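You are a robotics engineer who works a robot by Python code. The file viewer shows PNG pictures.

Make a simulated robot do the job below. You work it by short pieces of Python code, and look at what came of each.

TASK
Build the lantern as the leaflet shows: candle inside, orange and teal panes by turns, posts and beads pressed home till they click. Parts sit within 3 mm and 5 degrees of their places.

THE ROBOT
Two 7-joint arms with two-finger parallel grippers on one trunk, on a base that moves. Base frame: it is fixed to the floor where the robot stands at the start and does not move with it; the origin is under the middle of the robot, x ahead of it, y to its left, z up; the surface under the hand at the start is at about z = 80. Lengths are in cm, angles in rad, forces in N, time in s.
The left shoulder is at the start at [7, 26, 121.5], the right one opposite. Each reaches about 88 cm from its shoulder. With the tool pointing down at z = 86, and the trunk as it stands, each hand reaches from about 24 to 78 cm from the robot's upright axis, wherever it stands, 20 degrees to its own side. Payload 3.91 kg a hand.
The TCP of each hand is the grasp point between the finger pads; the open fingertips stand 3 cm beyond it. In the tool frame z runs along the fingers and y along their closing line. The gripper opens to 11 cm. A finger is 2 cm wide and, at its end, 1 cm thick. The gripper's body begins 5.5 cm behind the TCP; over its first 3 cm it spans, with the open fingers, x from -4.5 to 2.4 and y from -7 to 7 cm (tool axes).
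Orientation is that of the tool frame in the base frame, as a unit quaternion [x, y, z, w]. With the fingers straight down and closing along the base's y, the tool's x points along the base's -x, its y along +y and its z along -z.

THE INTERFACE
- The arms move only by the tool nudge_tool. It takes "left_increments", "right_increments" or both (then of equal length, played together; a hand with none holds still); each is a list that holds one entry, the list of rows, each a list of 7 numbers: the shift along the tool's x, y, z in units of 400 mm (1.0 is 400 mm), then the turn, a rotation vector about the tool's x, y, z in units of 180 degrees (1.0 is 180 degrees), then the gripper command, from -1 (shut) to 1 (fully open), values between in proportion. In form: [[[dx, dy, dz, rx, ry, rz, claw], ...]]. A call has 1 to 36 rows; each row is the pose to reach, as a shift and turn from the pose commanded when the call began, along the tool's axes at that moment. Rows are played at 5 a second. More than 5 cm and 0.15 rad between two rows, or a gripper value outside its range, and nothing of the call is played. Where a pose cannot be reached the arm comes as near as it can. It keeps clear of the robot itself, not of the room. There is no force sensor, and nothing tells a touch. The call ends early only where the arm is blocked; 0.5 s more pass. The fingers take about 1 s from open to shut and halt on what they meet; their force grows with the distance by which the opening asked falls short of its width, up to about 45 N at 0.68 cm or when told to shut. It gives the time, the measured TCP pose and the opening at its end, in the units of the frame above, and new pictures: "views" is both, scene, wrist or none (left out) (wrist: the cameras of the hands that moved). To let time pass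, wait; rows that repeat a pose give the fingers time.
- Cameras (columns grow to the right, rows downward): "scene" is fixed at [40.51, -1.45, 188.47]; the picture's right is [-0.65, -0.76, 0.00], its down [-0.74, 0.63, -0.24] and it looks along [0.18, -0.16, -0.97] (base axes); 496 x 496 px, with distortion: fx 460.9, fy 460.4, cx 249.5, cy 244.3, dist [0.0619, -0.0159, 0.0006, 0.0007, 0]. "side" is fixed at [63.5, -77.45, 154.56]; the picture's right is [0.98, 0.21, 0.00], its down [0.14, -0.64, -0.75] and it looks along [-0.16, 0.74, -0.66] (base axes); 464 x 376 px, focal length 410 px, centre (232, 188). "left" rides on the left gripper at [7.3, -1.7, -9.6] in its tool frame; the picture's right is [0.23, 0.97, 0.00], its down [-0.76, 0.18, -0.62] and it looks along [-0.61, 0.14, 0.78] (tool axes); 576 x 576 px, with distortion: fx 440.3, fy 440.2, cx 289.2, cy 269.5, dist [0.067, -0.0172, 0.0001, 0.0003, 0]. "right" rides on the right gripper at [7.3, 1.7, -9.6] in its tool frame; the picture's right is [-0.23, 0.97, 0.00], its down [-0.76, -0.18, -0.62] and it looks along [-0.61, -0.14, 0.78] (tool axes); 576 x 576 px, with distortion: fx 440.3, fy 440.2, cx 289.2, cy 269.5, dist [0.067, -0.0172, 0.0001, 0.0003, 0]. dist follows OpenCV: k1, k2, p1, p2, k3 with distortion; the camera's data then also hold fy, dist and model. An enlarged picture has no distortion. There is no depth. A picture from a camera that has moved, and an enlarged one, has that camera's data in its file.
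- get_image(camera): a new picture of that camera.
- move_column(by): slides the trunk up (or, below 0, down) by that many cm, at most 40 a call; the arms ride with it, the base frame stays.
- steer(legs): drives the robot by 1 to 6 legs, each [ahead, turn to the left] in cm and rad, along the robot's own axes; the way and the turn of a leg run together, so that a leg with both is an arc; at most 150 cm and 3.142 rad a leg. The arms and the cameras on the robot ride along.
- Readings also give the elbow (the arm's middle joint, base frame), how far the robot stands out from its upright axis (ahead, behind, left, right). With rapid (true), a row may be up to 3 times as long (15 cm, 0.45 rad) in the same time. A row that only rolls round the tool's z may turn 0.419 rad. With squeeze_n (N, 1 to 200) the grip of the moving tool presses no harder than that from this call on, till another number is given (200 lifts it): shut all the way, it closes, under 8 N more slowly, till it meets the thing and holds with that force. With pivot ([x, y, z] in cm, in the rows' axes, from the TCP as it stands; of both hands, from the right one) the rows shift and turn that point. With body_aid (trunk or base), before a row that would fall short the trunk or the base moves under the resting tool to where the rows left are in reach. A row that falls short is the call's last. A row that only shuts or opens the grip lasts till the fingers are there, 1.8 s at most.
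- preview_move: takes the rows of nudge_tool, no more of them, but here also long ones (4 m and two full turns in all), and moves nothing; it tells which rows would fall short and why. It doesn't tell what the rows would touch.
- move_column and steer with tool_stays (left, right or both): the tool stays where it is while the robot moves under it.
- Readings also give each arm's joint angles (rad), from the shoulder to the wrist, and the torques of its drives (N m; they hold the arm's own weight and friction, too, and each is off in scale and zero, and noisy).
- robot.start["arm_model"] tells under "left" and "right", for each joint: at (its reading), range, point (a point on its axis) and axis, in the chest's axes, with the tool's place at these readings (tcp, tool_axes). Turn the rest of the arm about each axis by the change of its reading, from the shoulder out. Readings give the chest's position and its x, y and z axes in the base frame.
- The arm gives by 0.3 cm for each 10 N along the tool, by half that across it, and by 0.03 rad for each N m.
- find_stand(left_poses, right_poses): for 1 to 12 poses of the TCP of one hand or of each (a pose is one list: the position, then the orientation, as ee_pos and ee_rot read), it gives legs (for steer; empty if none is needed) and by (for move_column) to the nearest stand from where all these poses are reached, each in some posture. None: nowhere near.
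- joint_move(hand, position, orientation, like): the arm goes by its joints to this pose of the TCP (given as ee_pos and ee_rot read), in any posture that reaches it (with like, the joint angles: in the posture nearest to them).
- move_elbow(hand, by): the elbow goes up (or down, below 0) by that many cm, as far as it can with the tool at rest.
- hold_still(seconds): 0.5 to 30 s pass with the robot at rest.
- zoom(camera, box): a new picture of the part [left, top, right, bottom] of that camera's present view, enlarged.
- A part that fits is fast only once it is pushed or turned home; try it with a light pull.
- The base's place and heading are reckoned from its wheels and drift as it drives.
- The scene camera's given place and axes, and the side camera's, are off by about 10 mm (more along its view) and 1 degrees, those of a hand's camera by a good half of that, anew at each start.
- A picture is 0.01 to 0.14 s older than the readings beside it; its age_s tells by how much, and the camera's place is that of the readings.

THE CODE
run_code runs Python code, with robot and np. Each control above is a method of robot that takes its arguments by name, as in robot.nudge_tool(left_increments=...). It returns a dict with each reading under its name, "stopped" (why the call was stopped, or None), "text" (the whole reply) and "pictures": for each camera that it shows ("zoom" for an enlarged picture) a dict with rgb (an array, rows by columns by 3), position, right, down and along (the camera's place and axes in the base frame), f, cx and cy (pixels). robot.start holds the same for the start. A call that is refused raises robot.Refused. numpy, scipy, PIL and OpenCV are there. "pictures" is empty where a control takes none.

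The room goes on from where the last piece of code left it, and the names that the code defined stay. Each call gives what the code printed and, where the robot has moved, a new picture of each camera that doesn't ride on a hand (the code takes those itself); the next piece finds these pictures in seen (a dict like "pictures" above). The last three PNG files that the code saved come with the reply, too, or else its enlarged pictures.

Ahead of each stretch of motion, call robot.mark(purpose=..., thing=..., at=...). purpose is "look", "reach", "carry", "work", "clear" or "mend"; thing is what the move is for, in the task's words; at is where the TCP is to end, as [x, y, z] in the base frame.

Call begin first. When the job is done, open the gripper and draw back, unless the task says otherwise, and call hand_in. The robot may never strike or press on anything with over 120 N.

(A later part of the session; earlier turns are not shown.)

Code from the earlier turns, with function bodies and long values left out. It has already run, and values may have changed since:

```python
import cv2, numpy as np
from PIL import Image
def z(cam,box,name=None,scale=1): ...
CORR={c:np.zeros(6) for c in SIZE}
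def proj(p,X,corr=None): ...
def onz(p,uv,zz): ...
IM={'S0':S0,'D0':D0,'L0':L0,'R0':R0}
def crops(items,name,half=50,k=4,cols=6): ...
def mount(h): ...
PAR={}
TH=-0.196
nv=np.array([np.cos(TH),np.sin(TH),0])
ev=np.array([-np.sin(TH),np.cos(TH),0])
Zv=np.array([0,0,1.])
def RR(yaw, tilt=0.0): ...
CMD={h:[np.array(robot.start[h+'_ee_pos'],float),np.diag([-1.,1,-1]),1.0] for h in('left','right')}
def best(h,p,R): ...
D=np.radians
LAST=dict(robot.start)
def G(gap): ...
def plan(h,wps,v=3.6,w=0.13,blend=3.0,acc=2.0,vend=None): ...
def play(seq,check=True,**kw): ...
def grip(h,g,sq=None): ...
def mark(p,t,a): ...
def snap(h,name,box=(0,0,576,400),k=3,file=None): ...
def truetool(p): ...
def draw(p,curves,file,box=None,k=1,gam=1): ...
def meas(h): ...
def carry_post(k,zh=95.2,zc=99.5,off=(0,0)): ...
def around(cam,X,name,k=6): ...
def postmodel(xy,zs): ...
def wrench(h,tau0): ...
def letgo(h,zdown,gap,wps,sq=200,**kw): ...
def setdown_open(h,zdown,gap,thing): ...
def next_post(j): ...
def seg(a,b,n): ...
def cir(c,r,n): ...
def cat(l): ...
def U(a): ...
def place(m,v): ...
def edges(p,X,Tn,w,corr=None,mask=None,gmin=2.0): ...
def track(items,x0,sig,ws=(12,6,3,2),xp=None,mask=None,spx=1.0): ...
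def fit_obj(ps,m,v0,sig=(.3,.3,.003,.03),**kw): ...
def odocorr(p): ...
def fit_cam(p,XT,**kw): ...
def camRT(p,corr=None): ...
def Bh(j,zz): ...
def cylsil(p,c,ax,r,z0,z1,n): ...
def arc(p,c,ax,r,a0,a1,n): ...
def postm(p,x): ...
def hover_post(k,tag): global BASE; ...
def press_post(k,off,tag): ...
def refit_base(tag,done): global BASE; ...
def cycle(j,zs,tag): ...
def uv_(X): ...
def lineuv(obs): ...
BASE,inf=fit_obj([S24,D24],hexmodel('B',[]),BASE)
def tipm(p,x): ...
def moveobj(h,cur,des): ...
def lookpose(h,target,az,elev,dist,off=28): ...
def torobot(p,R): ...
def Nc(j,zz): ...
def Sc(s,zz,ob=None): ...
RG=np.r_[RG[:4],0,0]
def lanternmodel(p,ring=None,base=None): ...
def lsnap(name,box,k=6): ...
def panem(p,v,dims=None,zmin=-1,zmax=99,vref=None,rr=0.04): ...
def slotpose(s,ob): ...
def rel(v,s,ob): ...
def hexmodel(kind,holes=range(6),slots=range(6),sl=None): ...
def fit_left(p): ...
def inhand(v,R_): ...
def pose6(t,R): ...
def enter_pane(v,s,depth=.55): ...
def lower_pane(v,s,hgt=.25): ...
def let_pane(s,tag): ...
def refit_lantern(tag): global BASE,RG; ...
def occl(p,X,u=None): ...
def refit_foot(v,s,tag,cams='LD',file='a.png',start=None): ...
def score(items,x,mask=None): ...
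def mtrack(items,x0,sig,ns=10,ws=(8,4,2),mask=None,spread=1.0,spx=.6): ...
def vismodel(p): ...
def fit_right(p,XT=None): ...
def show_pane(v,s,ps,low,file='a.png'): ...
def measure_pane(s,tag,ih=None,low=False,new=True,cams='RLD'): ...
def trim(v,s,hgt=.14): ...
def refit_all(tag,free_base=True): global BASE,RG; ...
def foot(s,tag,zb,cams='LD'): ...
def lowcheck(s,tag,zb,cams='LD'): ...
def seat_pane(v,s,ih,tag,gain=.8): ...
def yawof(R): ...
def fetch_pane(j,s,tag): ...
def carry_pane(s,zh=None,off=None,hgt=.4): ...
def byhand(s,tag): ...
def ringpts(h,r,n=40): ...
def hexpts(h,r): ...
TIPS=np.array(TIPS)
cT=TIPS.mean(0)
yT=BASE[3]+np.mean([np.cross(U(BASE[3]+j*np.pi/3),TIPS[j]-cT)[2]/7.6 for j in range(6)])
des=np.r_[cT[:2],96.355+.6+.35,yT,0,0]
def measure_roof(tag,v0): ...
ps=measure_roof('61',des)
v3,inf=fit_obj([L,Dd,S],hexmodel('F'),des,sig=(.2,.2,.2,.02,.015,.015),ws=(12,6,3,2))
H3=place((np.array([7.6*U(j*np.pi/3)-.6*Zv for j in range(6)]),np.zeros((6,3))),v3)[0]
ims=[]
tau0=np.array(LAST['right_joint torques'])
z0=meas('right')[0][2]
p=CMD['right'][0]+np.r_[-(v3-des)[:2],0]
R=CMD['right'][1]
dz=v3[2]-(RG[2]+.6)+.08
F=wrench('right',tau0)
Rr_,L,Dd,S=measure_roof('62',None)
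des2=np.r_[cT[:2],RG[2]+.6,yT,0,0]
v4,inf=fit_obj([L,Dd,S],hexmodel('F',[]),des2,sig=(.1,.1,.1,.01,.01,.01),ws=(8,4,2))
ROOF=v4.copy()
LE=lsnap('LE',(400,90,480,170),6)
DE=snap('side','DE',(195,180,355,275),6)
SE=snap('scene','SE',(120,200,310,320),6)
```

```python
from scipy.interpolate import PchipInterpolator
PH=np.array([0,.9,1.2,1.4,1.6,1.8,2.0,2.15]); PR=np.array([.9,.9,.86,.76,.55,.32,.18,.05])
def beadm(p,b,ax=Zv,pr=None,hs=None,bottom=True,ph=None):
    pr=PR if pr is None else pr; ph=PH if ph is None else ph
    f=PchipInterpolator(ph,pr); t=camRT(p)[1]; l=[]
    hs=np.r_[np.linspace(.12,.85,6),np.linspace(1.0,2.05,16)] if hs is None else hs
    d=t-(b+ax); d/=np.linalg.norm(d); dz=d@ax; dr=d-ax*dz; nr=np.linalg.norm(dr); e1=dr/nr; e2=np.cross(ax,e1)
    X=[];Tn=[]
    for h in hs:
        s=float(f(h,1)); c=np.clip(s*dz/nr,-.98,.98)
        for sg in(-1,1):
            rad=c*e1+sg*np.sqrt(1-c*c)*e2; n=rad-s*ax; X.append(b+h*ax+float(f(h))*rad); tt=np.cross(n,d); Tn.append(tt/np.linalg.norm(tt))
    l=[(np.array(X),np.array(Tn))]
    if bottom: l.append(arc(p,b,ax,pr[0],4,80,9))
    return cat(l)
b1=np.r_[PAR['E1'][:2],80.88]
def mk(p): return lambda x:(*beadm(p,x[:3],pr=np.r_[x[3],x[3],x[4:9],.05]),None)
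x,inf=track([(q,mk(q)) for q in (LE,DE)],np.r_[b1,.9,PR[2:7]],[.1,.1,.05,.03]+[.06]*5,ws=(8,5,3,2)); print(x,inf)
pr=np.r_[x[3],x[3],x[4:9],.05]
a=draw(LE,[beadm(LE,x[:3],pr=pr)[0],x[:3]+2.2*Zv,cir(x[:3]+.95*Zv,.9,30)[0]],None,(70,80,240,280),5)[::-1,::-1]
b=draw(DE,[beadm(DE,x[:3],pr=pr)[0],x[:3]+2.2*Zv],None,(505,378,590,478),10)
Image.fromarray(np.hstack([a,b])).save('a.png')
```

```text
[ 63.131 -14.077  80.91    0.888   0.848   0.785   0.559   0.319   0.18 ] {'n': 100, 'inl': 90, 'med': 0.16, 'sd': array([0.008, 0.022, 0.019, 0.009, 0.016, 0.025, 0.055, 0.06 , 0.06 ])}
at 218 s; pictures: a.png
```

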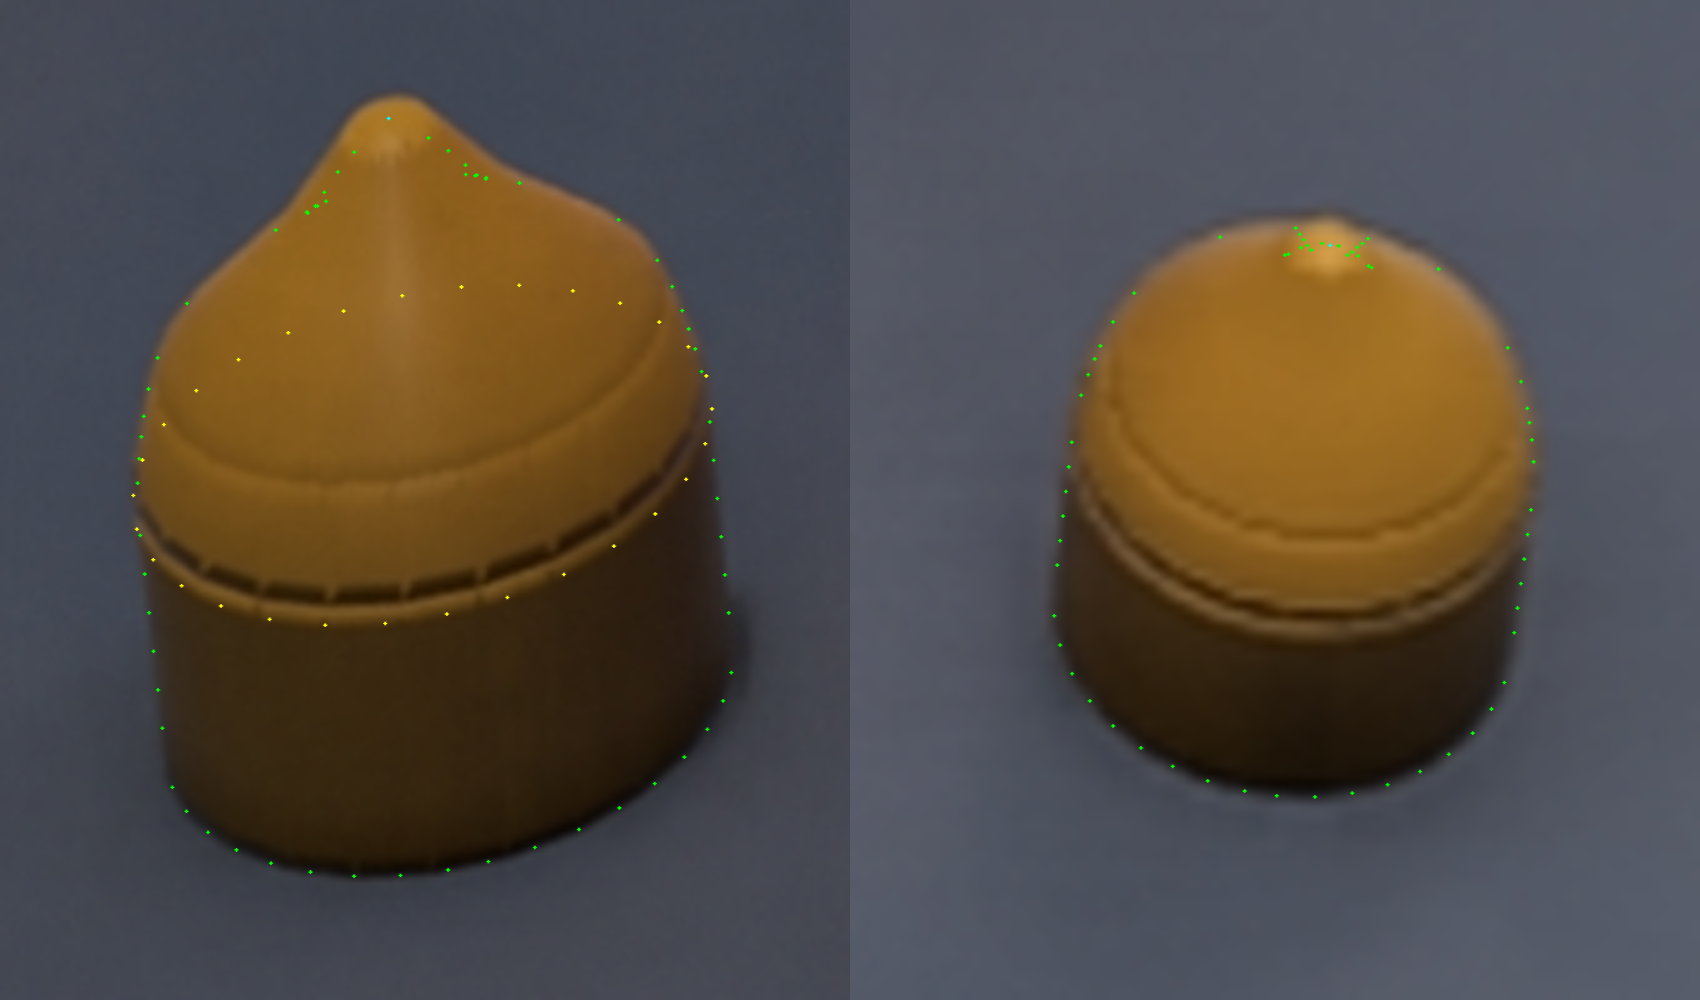

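```python
PH=np.array([0,1.0,1.2,1.4,1.6,1.8,2.0,2.2]); PR=np.array([.893,.893,.85,.785,.59,.35,.22,.1])
HS=np.r_[np.linspace(.12,.85,6),np.linspace(1.0,1.55,8)]
BE={}
for j in range(6):
    b=np.r_[PAR['E%d'%j][:2],80.9]
    x,inf=track([(q,lambda x,q=q:(*beadm(q,x,hs=HS),None)) for q in (DE,SE)],b,[.1,.1,.02],ws=(6,3,2)); BE[j]=x; print(j,x,x-b,inf['inl'],inf['n'])
def beadpose(b,psi,th,clr=.17):
    R=RR(TH+D(psi),D(th)); x0=.45*th/20; hc=clr+(1-abs(x0))*np.sin(D(abs(th)))
    return np.array(b)+hc*Zv-R@np.array([x0,0,3.01]),R
ZS=ROOF[2]
for nm,b,psi,th in [('E2',BE[2],90,20),('h4',Bh(4,ZS),60,20),('E1',BE[1],150,12),('E1',BE[1],120,15),('E1',BE[1],90,15),('h5',Bh(5,ZS),120,12),('E0',BE[0],0,20),('E0',BE[0],30,20),('h0',Bh(0,ZS),0,20),('h3',Bh(3,ZS),0,20),('h0',Bh(0,ZS),30,20)]:
    p,R=beadpose(b,psi,th); print(nm,psi,th,p,best('right',*torobot(p,R)))
```

```text
0 [ 75.371 -14.302  80.901] [0.005 0.018 0.001] 87 92
1 [ 63.121 -14.058  80.9  ] [ 0.007 -0.012 -0.   ] 76 80
2 [ 46.809 -18.215  80.899] [-0.002 -0.002 -0.001] 62 71
3 [70.187 -1.614 80.9  ] [ 0.009 -0.001 -0.   ] 86 90
4 [65.632  1.621 80.9  ] [0.004 0.008 0.   ] 82 88
5 [69.165  6.122 80.901] [ 0.002 -0.003  0.001] 84 86
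E2 90 20 [ 46.691 -18.81   84.24 ] (array([ 1.491,  0.494, -1.958,  2.09 , -0.869, -0.249,  1.469]), np.float64(4.427590213942677e-05))
h4 60 20 [ 45.426 -13.822  98.828] (array([ 1.98 ,  0.249, -1.986,  2.38 , -0.891, -0.232,  2.57 ]), np.float64(1.4470620855955648e-05))
E1 150 12 [ 63.393 -14.296  84.222] (array([ 1.582, -0.066, -2.129,  1.066, -1.04 ,  0.476,  0.162]), np.float64(2.930334189910794e-05))
E1 120 15 [ 63.266 -14.487  84.236] (array([ 1.563,  0.061, -2.043,  1.214, -0.951,  0.356,  0.708]), np.float64(4.8694122573220784e-05))
E1 90 15 [ 63.032 -14.502  84.236] (array([ 1.547,  0.143, -1.981,  1.38 , -0.909,  0.133,  1.276]), np.float64(3.89669065793582e-05))
h5 120 12 [ 53.38  -15.231  98.809] (array([ 1.939,  0.226, -2.009,  1.873, -0.935,  0.332,  1.152]), np.float64(1.1081994347123959e-06))
E0 0 20 [ 74.776 -14.184  84.241] (array([ 1.413, -0.145, -1.767,  0.758, -1.123, -0.258,  2.463]), np.float64(0.00016535697755123063))
E0 30 20 [ 74.797 -14.497  84.241] (array([ 1.465, -0.039, -1.896,  0.912, -0.939, -0.049,  2.041]), np.float64(8.462497520292362e-05))
h0 0 20 [57.707 -9.09  98.828] (array([ 1.722, -0.041, -1.657,  1.788, -1.466, -0.222,  3.002]), np.float64(11.904256124098254))
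h3 0 20 [42.83  -6.044 98.828] (array([ 2.076, -0.294, -1.867,  2.278, -1.21 , -0.103,  3.002]), np.float64(32.96709679175697))
h0 30 20 [57.728 -9.404 98.828] (array([ 1.866,  0.065, -1.866,  1.89 , -1.123, -0.141,  2.865]), np.float64(6.51935528367128e-10))
at 218 s; pictures: none, as the robot has not moved
```

```python
def boxpts(lo,hi,step=.7):
    g=[np.linspace(a,b,max(2,int(np.ceil((b-a)/step))+1)) for a,b in zip(lo,hi)]; P=np.stack(np.meshgrid(*g,indexing='ij'),-1).reshape(-1,3)
    k=sum((np.isclose(P[:,i],lo[i])|np.isclose(P[:,i],hi[i])).astype(int) for i in range(3)); return P,k
def handpts(h,gap,edges_only=False):
    s=1 if h=='right' else -1; l=[]
    def add(lo,hi,R=np.eye(3),t=np.zeros(3)):
        P,k=boxpts(lo,hi); l.append(P[k>=(2 if edges_only else 1)]@R.T+t)
    add([-4.5,-5.8,-8.5],[2.4,5.8,-5.5]); add([-4.5,-5.8,-13],[3.5,5.8,-8.5])
    Rm,tm=mount(h); add([-1.9,-1.9,-4],[1.9,1.9,.3],Rm,tm)
    for zz in np.arange(-30,-12.9,1.5): l.append(cir(np.array([0,0,zz]),4.8,30)[0])
    for sg in(-1,1):
        a,b=sorted([sg*gap/2,sg*(gap/2+1.)]); add([-1,a,0],[1,b,3.01]); a,b=sorted([sg*gap/2,sg*(gap/2+1.5)]); add([-1.2,a,-5.5],[1.2,b,0])
    return np.vstack(l)
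DH=snap('side','DH',(180,50,300,190),4); pm,Rm_=meas('right')
draw(DH,[handpts('right',2.25,True)@Rm_.T+pm],'a.png',k=2)
ks=[k for k in IM if k.startswith('D58')]; print(ks)
q=IM['D58h']; pm2,Rm2=IM['R58h']['meas']; a=draw(q,[handpts('right',.3,True)@Rm2.T+pm2],None,(0,0,600,330),2); Image.fromarray(a).save('b.png')
LH=lsnap('LH',(0,0,576,576),2); print(CMD['left'])
SH=snap('scene','SH',(0,270,130,390),5); pl,Rl=meas('left'); draw(SH,[handpts('left',11,True)@Rl.T+pl],'c.png',k=1.6)
```

```text
['D58', 'D58h', 'D58i', 'D58j', 'D58k', 'D58m']
[array([ 62.589,  15.083, 104.494]), array([[ 0.571,  0.78 , -0.256],
       [ 0.614, -0.613, -0.497],
       [-0.545,  0.127, -0.829]]), 1.0]
at 218 s; pictures: a.png, b.png, c.png
```

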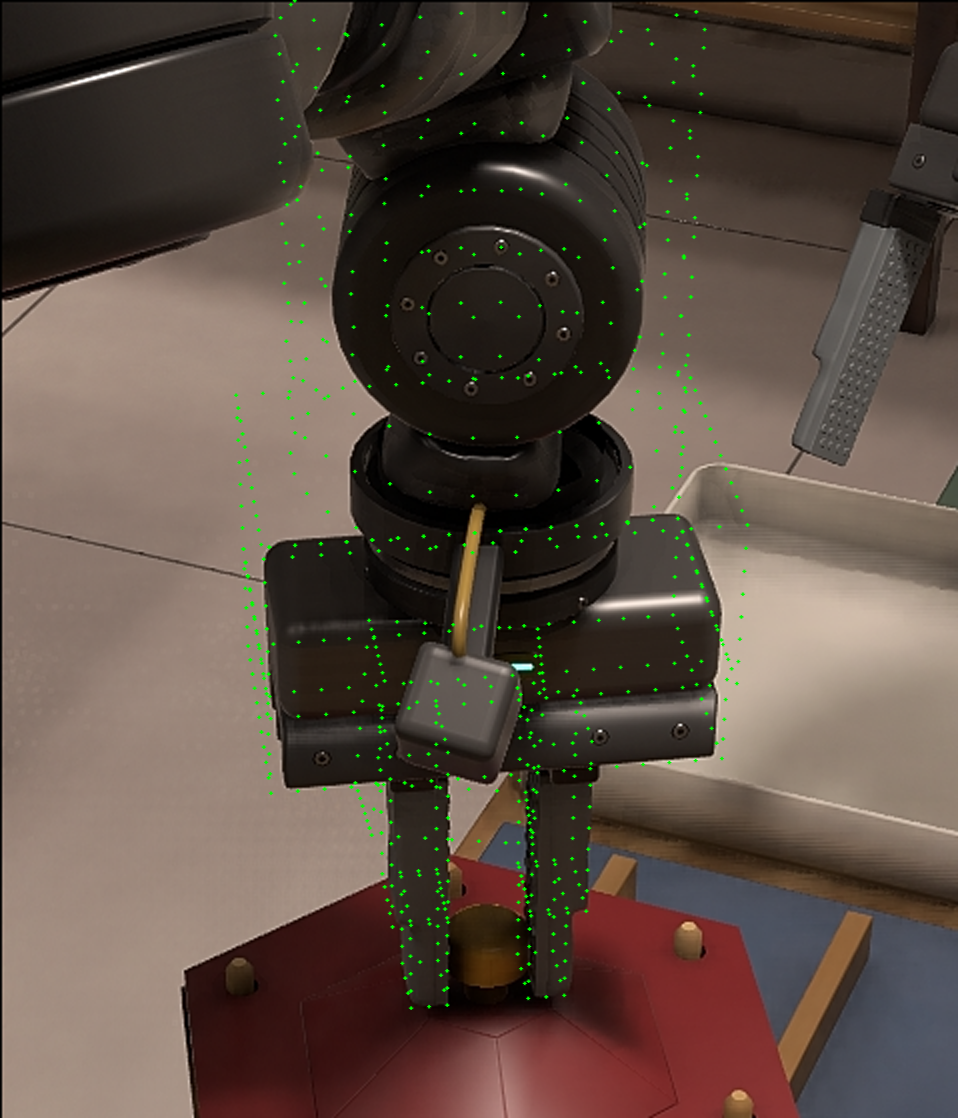

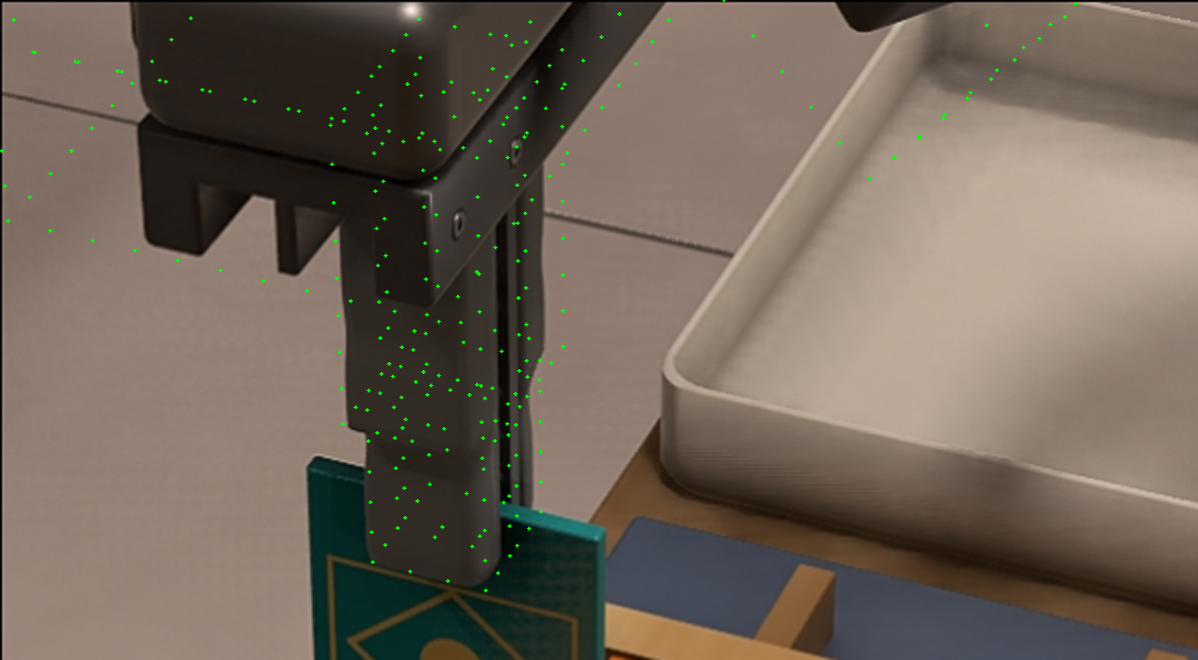

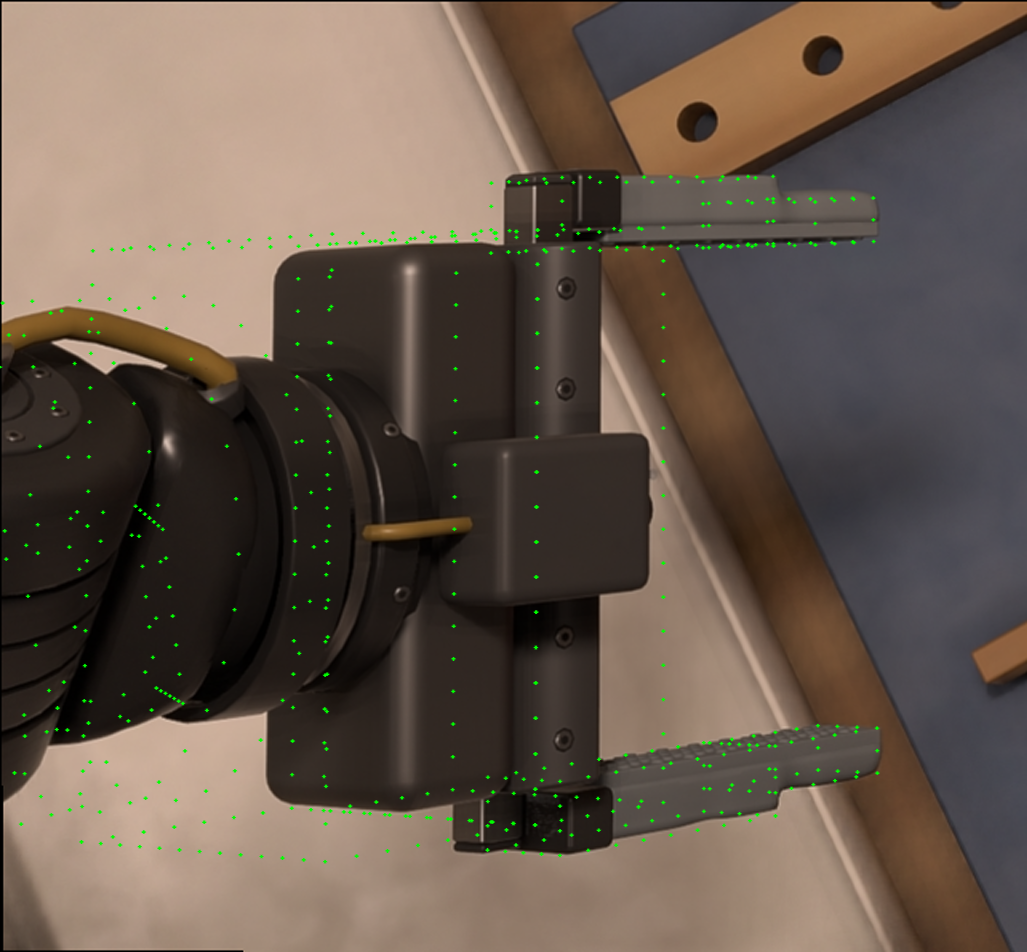

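```python
print(mount('right'))
def cambox(h,e=2):
    Rm,tm=mount(h); P,k=boxpts([-1.6,-1.6,-4.2],[1.6,1.6,.3],.5); return P[k>=e]@Rm.T+tm
a=draw(DH,[cambox('right')@Rm_.T+pm],None,(130,240,330,460),3); b=draw(SH,[cambox('left')@Rl.T+pl],None,(230,220,450,440),3)
Image.fromarray(np.hstack([a,b])).save('a.png')
def handpts(h,gap):
    l=[cambox(h,1)]
    def add(lo,hi):
        P,k=boxpts(lo,hi); l.append(P[k>=1])
    add([-4.5,-5.8,-11],[2.4,5.8,-5.5])
    for zz in np.arange(-30,-10.9,1.5): l.append(cir(np.array([0,0,zz]),4.5,30)[0])
    for sg in(-1,1):
        a,b=sorted([sg*gap/2,sg*(gap/2+1.)]); add([-1,a,0],[1,b,3.01]); a,b=sorted([sg*gap/2,sg*(gap/2+1.5)]); add([-1.2,a,-5.5],[1.2,b,0])
    return np.vstack(l)
BEADS_ON=set(); BEADS_OFF=set(range(6))
def boxd(Q,lo,hi):
    d=np.maximum(np.array(lo)-Q,Q-np.array(hi)); return np.linalg.norm(np.maximum(d,0),axis=1)+np.minimum(d.max(1),0)
def clearance(h,p,R,gap,skip=None,skip_pin=None):
    X=handpts(h,gap)@R.T+p; out={}
    d=X[:,:2]-BASE[:2]; ap=np.max([d@U(BASE[3]+np.pi/6+k*np.pi/3)[:2] for k in range(6)],0); zz=X[:,2]
    def prism(a,z0,z1,rad=ap):
        dr=rad-a; dz=np.maximum(z0-zz,zz-z1); return (np.hypot(np.maximum(dr,0),np.maximum(dz,0))+np.minimum(np.maximum(dr,dz),0)).min()
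    out['roof']=prism(8.23,94.1,ROOF[2]); out['body']=min(prism(7.4,83,94.1),prism(8.23,80.9,83.1))
    out['pyr']=min(prism(5.02-(5.02-1.73)*t,ROOF[2],ROOF[2]+2.2*t) for t in np.linspace(0,1,12)); out['knob']=prism(1.2,ROOF[2],ROOF[2]+4.4,np.linalg.norm(d,axis=1))
    out['pins']=min(prism(.9 if j in BEADS_ON else .41,ROOF[2],ROOF[2]+(2.25 if j in BEADS_ON else .9),np.linalg.norm(X[:,:2]-Bh(j,0)[:2],axis=1)) for j in range(6) if j!=skip_pin)
    out['beads']=min([9]+[prism(.9,80.9,83.15,np.linalg.norm(X[:,:2]-BE[j][:2],axis=1)) for j in BEADS_OFF if j!=skip])
    Q=np.c_[X@nv,X@ev,zz]
    out['shelf']=boxd(Q,[79.6,-40,99.2],[95,50,101.2]).min(); out['leaflet']=boxd(Q,[80.5,-40,101],[95,50,140]).min()
    out['racks']=min(boxd(Q,[69.8,-27,80],[76.7,-4.8,83.9]).min(),boxd(Q,[71.8,7.5,80],[75.6,33,82.4]).min())
    return out
def pathclear(h,rows,**kw):
    o=[clearance(h,p,R,(g+1)/2*11,**kw) for p,R,g in rows]; return {k:(round(min(x[k] for x in o),2),int(np.argmin([x[k] for x in o]))) for k in o[0]}
pg,Rg=beadpose(BE[2],90,18); p=CMD['right'][0]
wps=[(p+[0,0,2.8],None,None),(pg-Rg[:,2]*19.5,Rg,None),(pg,None,None)]
g0=CMD['right'][2]; CMD['right'][2]=G(3.4); rows=plan('right',wps,blend=3,acc=1.5,v=3.4); CMD['right'][2]=g0
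print(len(rows),pathclear('right',rows,skip=2))
for psi,th in((0,15),(15,15),(20,18),(30,15),(10,12),(30,20)):
    pg_,Rg_=beadpose(BE[0],psi,th); print('E0',psi,th,pathclear('right',[(pg_+[0,0,t]-nv*t*.15,Rg_,G(3.4)) for t in np.arange(0,19,1.5)],skip=0))
for psi,th in((150,10),(120,10),(120,15),(90,10),(90,0),(135,10)):
    pg_,Rg_=beadpose(BE[1],psi,th); print('E1',psi,th,pathclear('right',[(pg_-Rg_[:,2]*t,Rg_,G(3.4)) for t in np.arange(0,19,1.5)],skip=1))
```

```text
(array([[-0.227, -0.762, -0.606],
       [ 0.974, -0.177, -0.141],
       [ 0.   , -0.623,  0.782]]), array([ 7.261,  1.69 , -9.52 ]))
15 {'roof': (np.float64(1.79), 14), 'body': (np.float64(1.55), 14), 'pyr': (np.float64(1.31), 0), 'knob': (np.float64(0.49), 0), 'pins': (np.float64(3.41), 12), 'beads': (9, 0), 'shelf': (np.float64(22.9), 0), 'leaflet': (np.float64(22.91), 0), 'racks': (np.float64(15.32), 14)}
E0 0 15 {'roof': (np.float64(0.96), 2), 'body': (np.float64(1.96), 1), 'pyr': (np.float64(4.15), 2), 'knob': (np.float64(8.49), 6), 'pins': (np.float64(2.37), 3), 'beads': (np.float64(7.1), 0), 'shelf': (np.float64(1.75), 5), 'leaflet': (np.float64(2.89), 7), 'racks': (np.float64(2.25), 0)}
E0 15 15 {'roof': (np.float64(1.52), 2), 'body': (np.float64(2.51), 1), 'pyr': (np.float64(4.69), 2), 'knob': (np.float64(8.69), 6), 'pins': (np.float64(2.72), 3), 'beads': (np.float64(6.87), 0), 'shelf': (np.float64(0.35), 6), 'leaflet': (np.float64(1.47), 7), 'racks': (np.float64(1.94), 0)}
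E0 20 18 {'roof': (np.float64(1.78), 2), 'body': (np.float64(2.81), 1), 'pyr': (np.float64(4.94), 3), 'knob': (np.float64(8.4), 6), 'pins': (np.float64(3.07), 3), 'beads': (np.float64(6.36), 0), 'shelf': (np.float64(0.34), 6), 'leaflet': (np.float64(1.47), 7), 'racks': (np.float64(1.87), 0)}
E0 30 15 {'roof': (np.float64(3.71), 2), 'body': (np.float64(4.72), 1), 'pyr': (np.float64(6.91), 2), 'knob': (np.float64(10.16), 6), 'pins': (np.float64(5.53), 3), 'beads': (np.float64(7.05), 0), 'shelf': (np.float64(-0.65), 6), 'leaflet': (np.float64(0.32), 7), 'racks': (np.float64(1.89), 0)}
E0 10 12 {'roof': (np.float64(1.64), 1), 'body': (np.float64(2.65), 1), 'pyr': (np.float64(4.78), 2), 'knob': (np.float64(9.29), 5), 'pins': (np.float64(3.11), 2), 'beads': (np.float64(7.43), 0), 'shelf': (np.float64(0.38), 6), 'leaflet': (np.float64(1.5), 7), 'racks': (np.float64(2.03), 0)}
E0 30 20 {'roof': (np.float64(3.15), 3), 'body': (np.float64(4.14), 2), 'pyr': (np.float64(6.32), 3), 'knob': (np.float64(9.55), 6), 'pins': (np.float64(5.49), 3), 'beads': (np.float64(6.14), 0), 'shelf': (np.float64(-0.17), 6), 'leaflet': (np.float64(0.95), 7), 'racks': (np.float64(1.79), 0)}
E1 150 10 {'roof': (np.float64(2.59), 0), 'body': (np.float64(2.81), 0), 'pyr': (np.float64(5.99), 0), 'knob': (np.float64(9.79), 0), 'pins': (np.float64(4.07), 3), 'beads': (np.float64(8.0), 0), 'shelf': (np.float64(2.58), 5), 'leaflet': (np.float64(1.9), 12), 'racks': (np.float64(4.79), 0)}
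E1 120 10 {'roof': (np.float64(0.11), 2), 'body': (np.float64(0.37), 0), 'pyr': (np.float64(3.49), 3), 'knob': (np.float64(7.28), 0), 'pins': (np.float64(3.39), 3), 'beads': (np.float64(7.76), 0), 'shelf': (np.float64(7.03), 8), 'leaflet': (np.float64(6.98), 12), 'racks': (np.float64(3.91), 0)}
E1 120 15 {'roof': (np.float64(0.93), 0), 'body': (np.float64(0.98), 0), 'pyr': (np.float64(4.36), 0), 'knob': (np.float64(8.11), 2), 'pins': (np.float64(3.57), 0), 'beads': (np.float64(7.52), 0), 'shelf': (np.float64(6.13), 9), 'leaflet': (np.float64(4.95), 12), 'racks': (np.float64(3.71), 0)}
E1 90 10 {'roof': (np.float64(-0.65), 3), 'body': (np.float64(-0.61), 0), 'pyr': (np.float64(2.21), 1), 'knob': (np.float64(6.43), 1), 'pins': (np.float64(1.12), 1), 'beads': (np.float64(8.15), 0), 'shelf': (np.float64(9.15), 3), 'leaflet': (np.float64(10.05), 4), 'racks': (np.float64(2.67), 0)}
E1 90 0 {'roof': (np.float64(-0.67), 3), 'body': (np.float64(-0.93), 0), 'pyr': (np.float64(1.45), 3), 'knob': (np.float64(6.26), 1), 'pins': (np.float64(-0.28), 1), 'beads': (np.float64(8.07), 0), 'shelf': (np.float64(9.15), 3), 'leaflet': (np.float64(10.05), 4), 'racks': (np.float64(2.87), 0)}
E1 135 10 {'roof': (np.float64(1.24), 1), 'body': (np.float64(1.46), 0), 'pyr': (np.float64(4.64), 2), 'knob': (np.float64(8.54), 2), 'pins': (np.float64(3.37), 0), 'beads': (np.float64(7.57), 0), 'shelf': (np.float64(5.15), 5), 'leaflet': (np.float64(4.76), 12), 'racks': (np.float64(4.46), 0)}
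at 218 s; pictures: a.png
```

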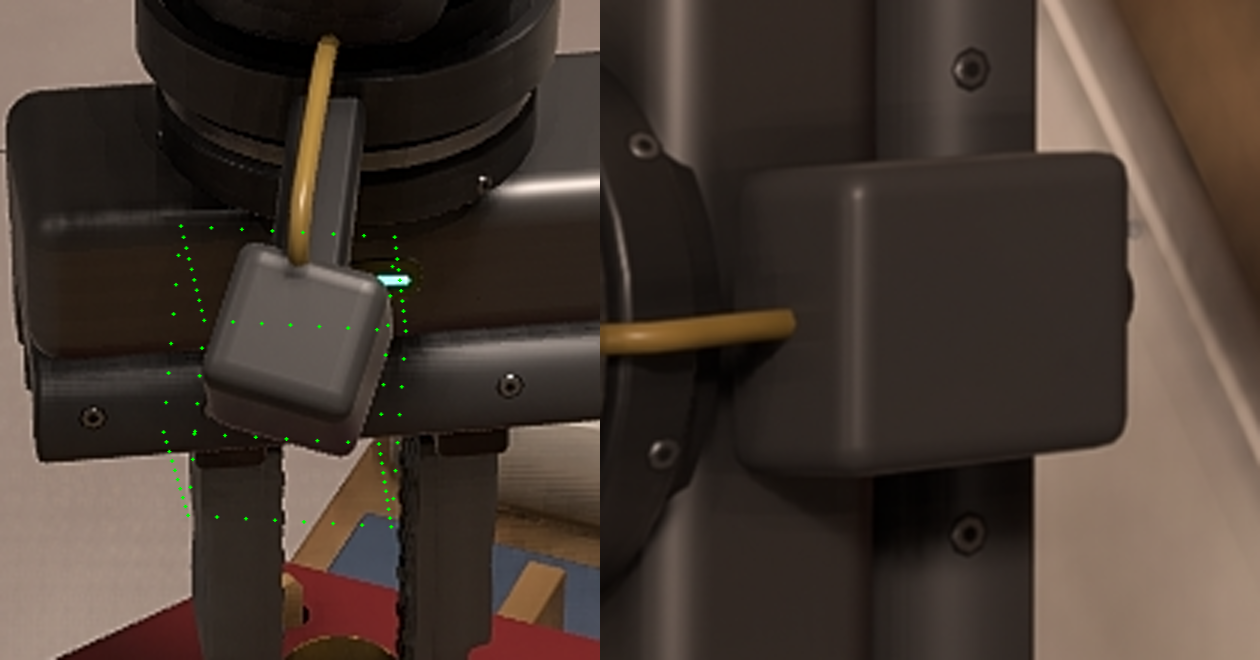

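```python
def handpts(h,gap):
    l=[cambox(h,1)]
    def add(lo,hi):
        P,k=boxpts(lo,hi); l.append(P[k>=1])
    add([-2.6,-5.8,-11],[2.5,5.8,-5.5]); add([-4.6,-2.3,-11.5],[-2.4,2.3,-5.2])
    for zz in np.arange(-30,-10.9,1.5): l.append(cir(np.array([0,0,zz]),4.3,30)[0])
    for sg in(-1,1):
        a,b=sorted([sg*gap/2,sg*(gap/2+1.)]); add([-1,a,0],[1,b,3.01]); a,b=sorted([sg*gap/2,sg*(gap/2+1.5)]); add([-1.2,a,-5.5],[1.2,b,0])
    return np.vstack(l)
def pathclear(h,rows,**kw):
    o=[clearance(h,p,R,(g+1)/2*11,**kw) for p,R,g in rows]; return {k:(round(float(min(x[k] for x in o)),2),int(np.argmin([x[k] for x in o]))) for k in o[0]}
for psi,th in((15,15),(20,18),(30,15),(30,18),(30,20)):
    pg_,Rg_=beadpose(BE[0],psi,th); print('E0',psi,th,pathclear('right',[(pg_+[0,0,t]-nv*t*.15,Rg_,G(3.4)) for t in np.arange(0,19,1.5)],skip=0))
BIAS={'right':np.array([.12,-.03,-.13]),'left':np.array([.09,-.06,.03])}
pg,Rg=beadpose(BE[2],90,18); pg=pg-BIAS['right']; p=CMD['right'][0].copy()
wps=[(p+[0,0,3],None,None),(pg-Rg[:,2]*19.5,Rg,None),(pg,None,None)]
mark('clear','roof',p+[0,0,3])
grip('right',G(3.4))
rows=plan('right',wps,blend=3,acc=1.5,v=3.4); print(pathclear('right',rows,skip=2))
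mark('reach','bead',pg)
play({'right':rows})
RB1=snap('right','RB1',(0,0,576,400),3); Image.fromarray(RB1['rgb']).save('a.png')
```

```text
E0 15 15 {'roof': (1.52, 2), 'body': (2.51, 1), 'pyr': (4.69, 2), 'knob': (8.69, 6), 'pins': (2.72, 3), 'beads': (6.87, 0), 'shelf': (1.09, 6), 'leaflet': (2.21, 7), 'racks': (1.94, 0)}
E0 20 18 {'roof': (1.78, 2), 'body': (2.81, 1), 'pyr': (4.94, 3), 'knob': (8.4, 6), 'pins': (3.07, 3), 'beads': (6.36, 0), 'shelf': (1.36, 6), 'leaflet': (2.49, 7), 'racks': (1.87, 0)}
E0 30 15 {'roof': (3.71, 2), 'body': (4.72, 1), 'pyr': (6.91, 2), 'knob': (10.16, 6), 'pins': (5.53, 3), 'beads': (7.05, 0), 'shelf': (0.79, 6), 'leaflet': (1.92, 7), 'racks': (1.89, 0)}
E0 30 18 {'roof': (3.43, 2), 'body': (4.39, 2), 'pyr': (6.55, 3), 'knob': (9.77, 6), 'pins': (5.46, 3), 'beads': (6.51, 0), 'shelf': (1.14, 6), 'leaflet': (2.27, 7), 'racks': (1.84, 0)}
E0 30 20 {'roof': (3.15, 3), 'body': (4.14, 2), 'pyr': (6.32, 3), 'knob': (9.55, 6), 'pins': (5.49, 3), 'beads': (6.14, 0), 'shelf': (1.38, 6), 'leaflet': (2.51, 7), 'racks': (1.79, 0)}
t=218.7 right pos [ 51.009  -7.679 101.02 ] err [ 0.134 -0.042 -0.195] rot [-0.003  0.001  0.003] gap 3.35 q [ 1.965 -0.049 -1.84   1.852 -1.19   0.298  1.384] m 0.28 j5
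{'roof': (1.67, 14), 'body': (1.49, 14), 'pyr': (1.31, 0), 'knob': (0.49, 0), 'pins': (3.3, 12), 'beads': (9.0, 0), 'shelf': (22.86, 0), 'leaflet': (22.86, 0), 'racks': (15.47, 14)}
t=222.0 right pos [ 46.717 -18.717  84.1  ] err [ 0.134  0.002 -0.271] rot [-0.003  0.006  0.002] gap 3.35 q [ 1.473  0.471 -1.922  2.086 -0.942 -0.253  1.501] m 0.43 j4
at 222 s; pictures: scene, side, a.png
```

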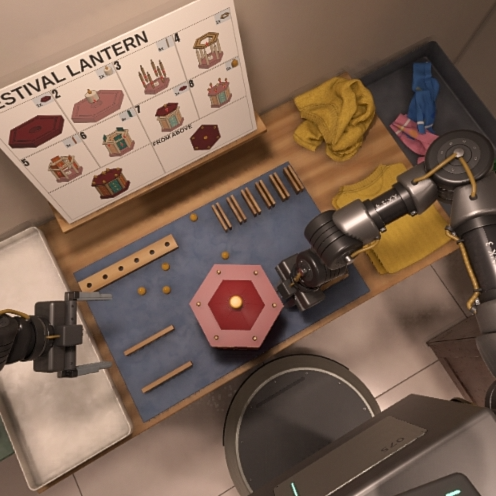

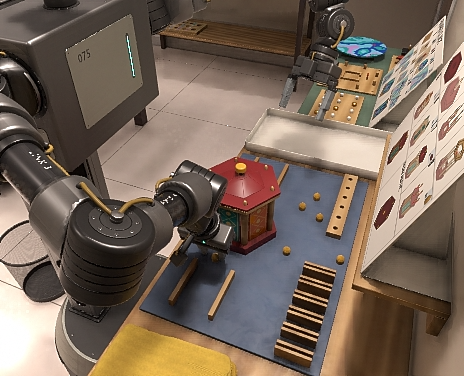

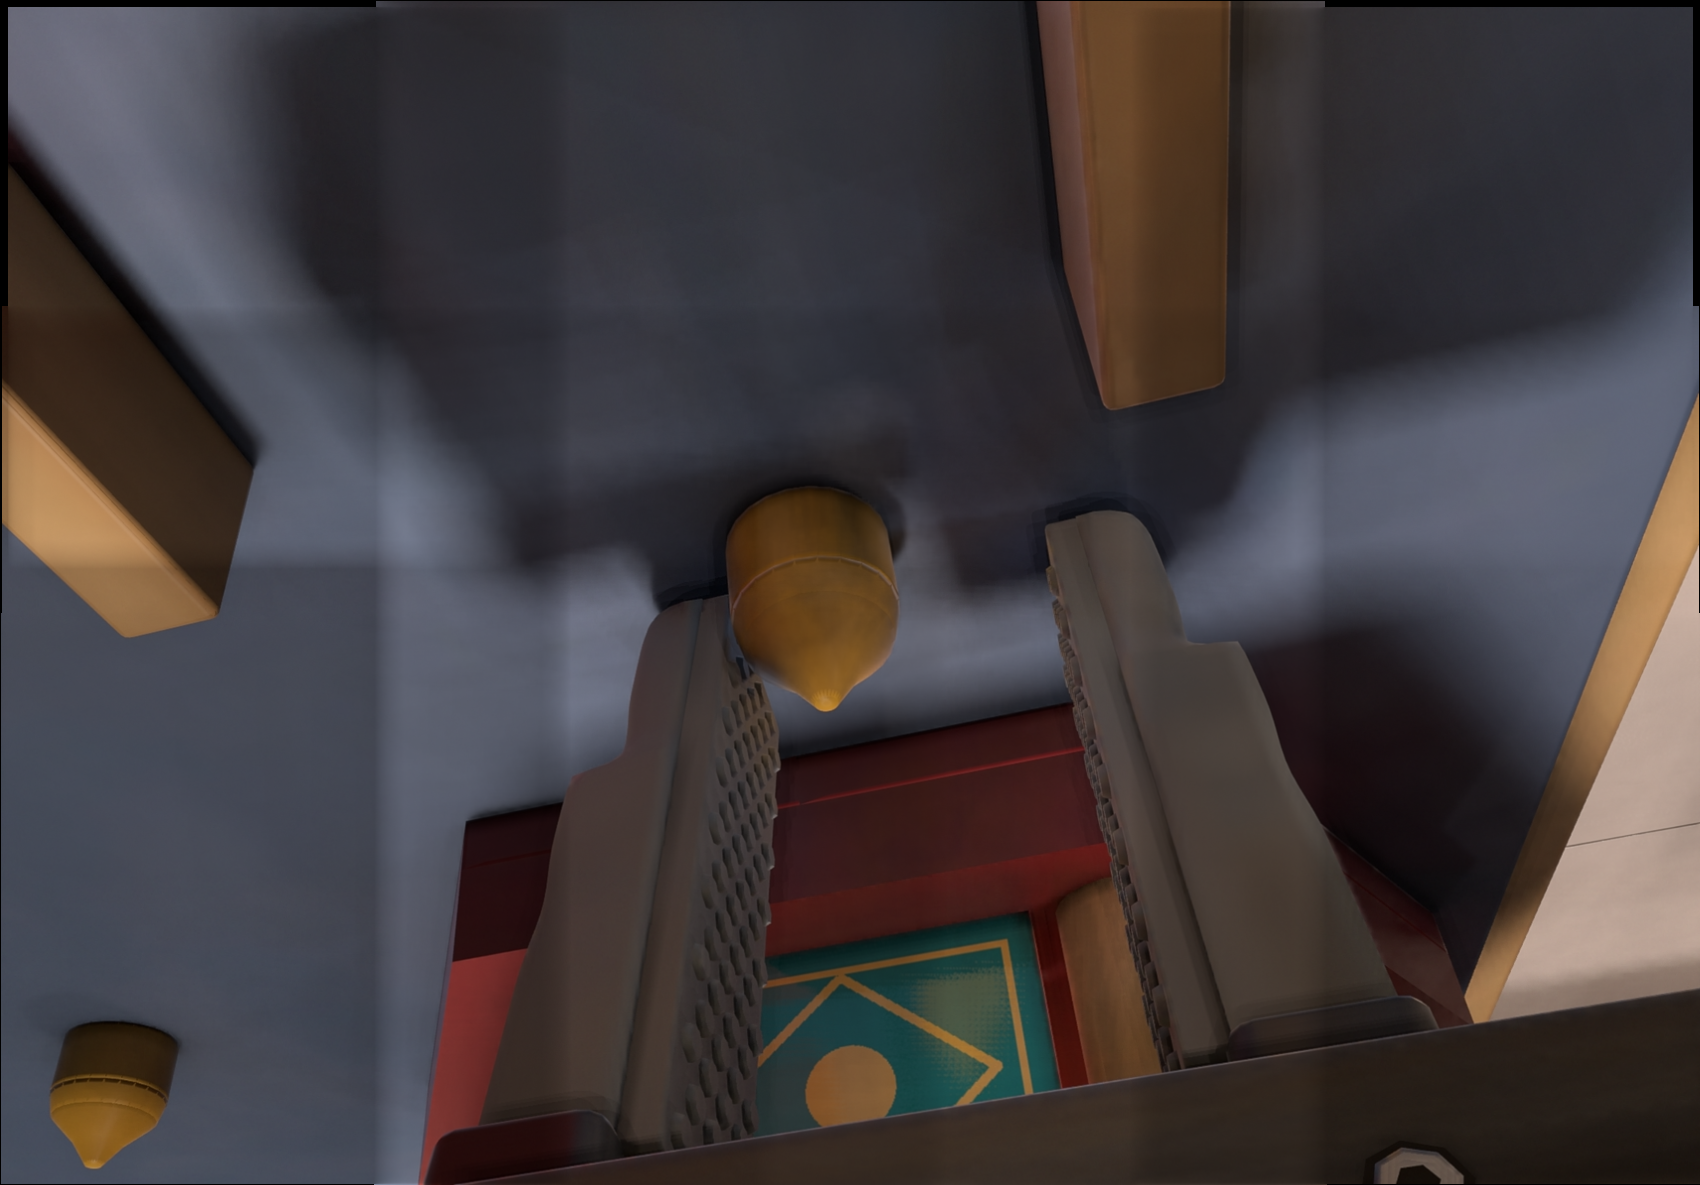

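```python
HS=np.r_[np.linspace(.12,.85,6),np.linspace(1.0,1.55,8),1.75,1.9,2.0,2.1]
def beadfull(p,b,ax=Zv): return cat([beadm(p,b,ax,hs=HS),arc(p,b+.98*ax,ax,.893,4,70,6)])
p=RB1; p['corr']=odocorr(p)
bl=[place(cat([seg(9.49*U(D(240))+z_*Zv,9.49*U(D(300))+z_*Zv,30) for z_ in(0,-2.18)]+[seg(9.49*U(D(300)),9.49*U(D(300))-2.18*Zv,6)]),BASE)]
XT=cat([beadfull(p,BE[2]),beadfull(p,BE[1])]+bl)
c0=odocorr(p)
x,inf=mtrack([(p,lambda x:(XT[0],XT[1],CORR['right']+x))],c0,[.12,.12,.12,.003,.003,.003],ws=(16,8,4,2)); p['corr']=x; print(inf,x-c0)
Rt,tt=truetool(p); print('tool',tt,tt-CMD['right'][0],'want',beadpose(BE[2],90,18)[0])
print('bead bottom in tool',Rt.T@(BE[2]-tt),'h=1',Rt.T@(BE[2]+Zv-tt),'lowest corner',(tt+Rt@np.array([1,0,3.01]))[2]-80.9)
fp=np.vstack([seg(np.array([1,s*1.68,3.01]),np.array([-1,s*1.68,3.01]),8)[0] for s in(-1,1)]+[seg(np.array([1,s*1.68,3.01]),np.array([1,s*1.68,0]),8)[0] for s in(-1,1)])
draw(p,[XT[0],fp@Rt.T+tt],'a.png',(400,400,1300,1000),1.6,.7)
```

```text
{'n': 120, 'inl': 93, 'med': 0.21, 'sd': array([0.026, 0.032, 0.035, 0.002, 0.001, 0.001]), 'scores': [82, 82, 81, 81, 44]} [ 0.032  0.105 -0.136 -0.002 -0.    -0.001]
tool [ 46.684 -18.769  84.26 ] [ 0.101 -0.049 -0.111] want [ 46.703 -18.749  84.241]
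bead bottom in tool [ 0.493 -0.033  3.372] h=1 [ 0.185 -0.028  2.421] lowest corner 0.18816028700696563
at 222 s; pictures: a.png
```

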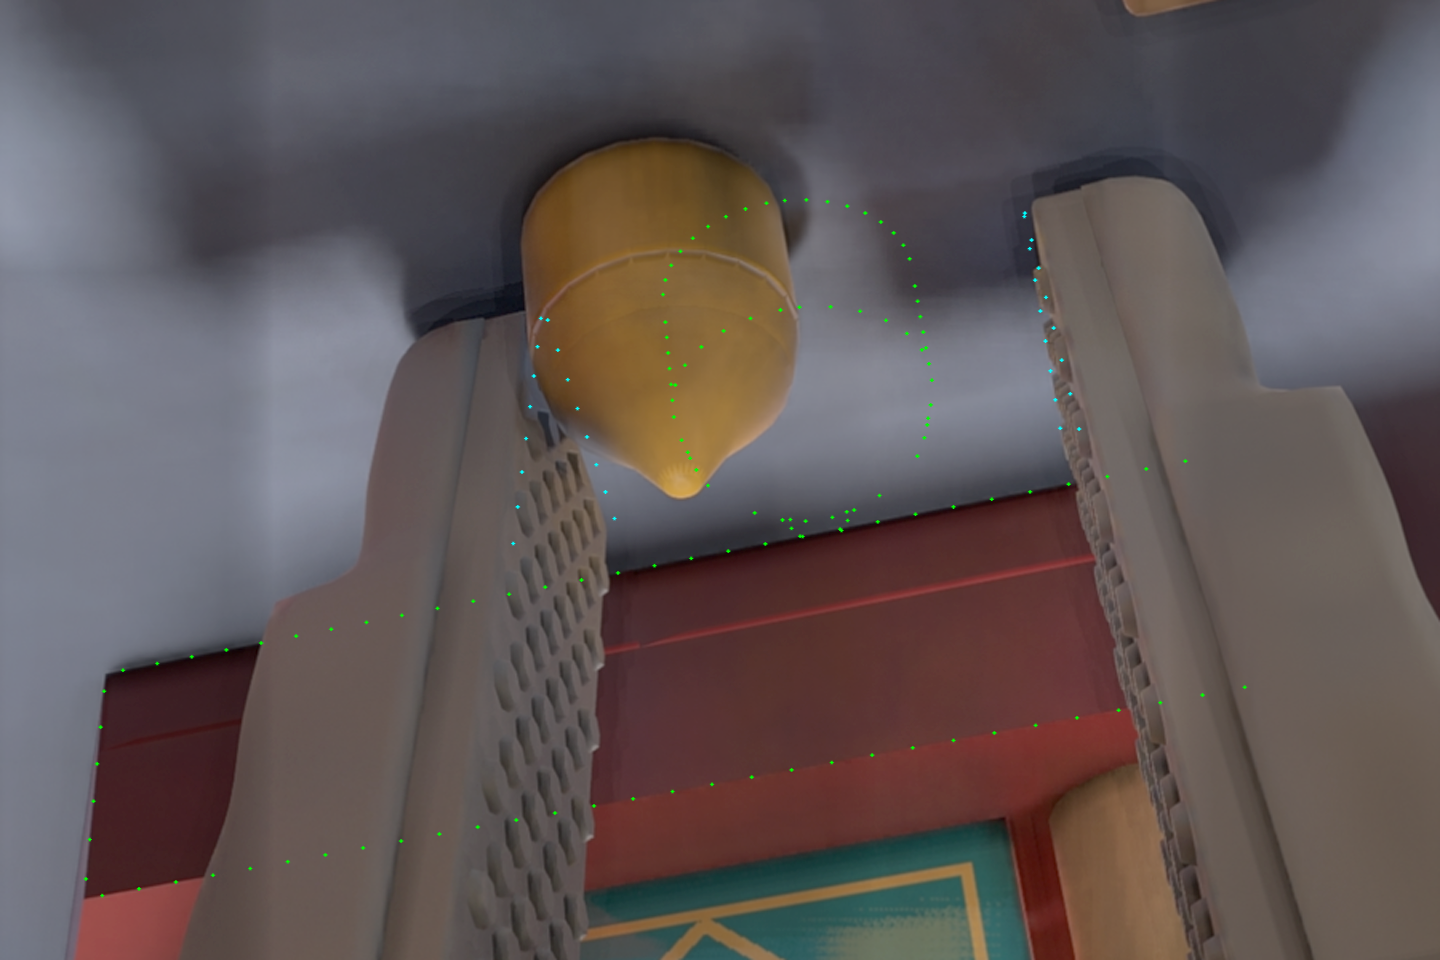

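```python
DB=snap('side','DB',(185,220,265,285),6); SB=snap('scene','SB',(250,255,335,340),6)
u=np.array([400+660/1.6,400+138/1.6]); 
b0=onz(p,np.array([400+683/1.6,400+485/1.6]),83.1); print(b0)
def axv(x): a=np.array([x[3],x[4],1.]); return a/np.linalg.norm(a)
x,inf=mtrack([(p,lambda x:(*beadfull(p,x[:3],axv(x)),None))],np.r_[b0[:2],80.9,0,0],[.2,.2,.02,.03,.03],ws=(16,8,4,2)); print(x,inf,x[:3]-BE[2],Rt.T@(x[:3]-tt))
a=draw(p,[beadfull(p,x[:3],axv(x))[0]],None,(600,400,1100,800),1.5,.7)
b=draw(DB,[beadfull(DB,x[:3],axv(x))[0],beadfull(DB,BE[2])[0]],None,(60,90,300,330),2.5,.6)
c=draw(SB,[beadfull(SB,x[:3],axv(x))[0],beadfull(SB,BE[2])[0]],None,(90,130,330,370),2.5,.6)
Image.fromarray(np.hstack([a,b,c])).save('a.png')
draw(DE,[beadfull(DE,BE[2])[0]],'b.png',(40,390,200,510),5)
```

```text
[ 47.362 -19.172  83.1  ]
[ 47.422 -19.18   80.901  -0.01    0.016] {'n': 58, 'inl': 46, 'med': 0.45, 'sd': array([0.011, 0.019, 0.018, 0.008, 0.012]), 'scores': [39, 39, 39, 39, 39]} [ 0.613 -0.965  0.002] [ 1.281 -0.819  3.112]
at 222 s; pictures: a.png, b.png
```

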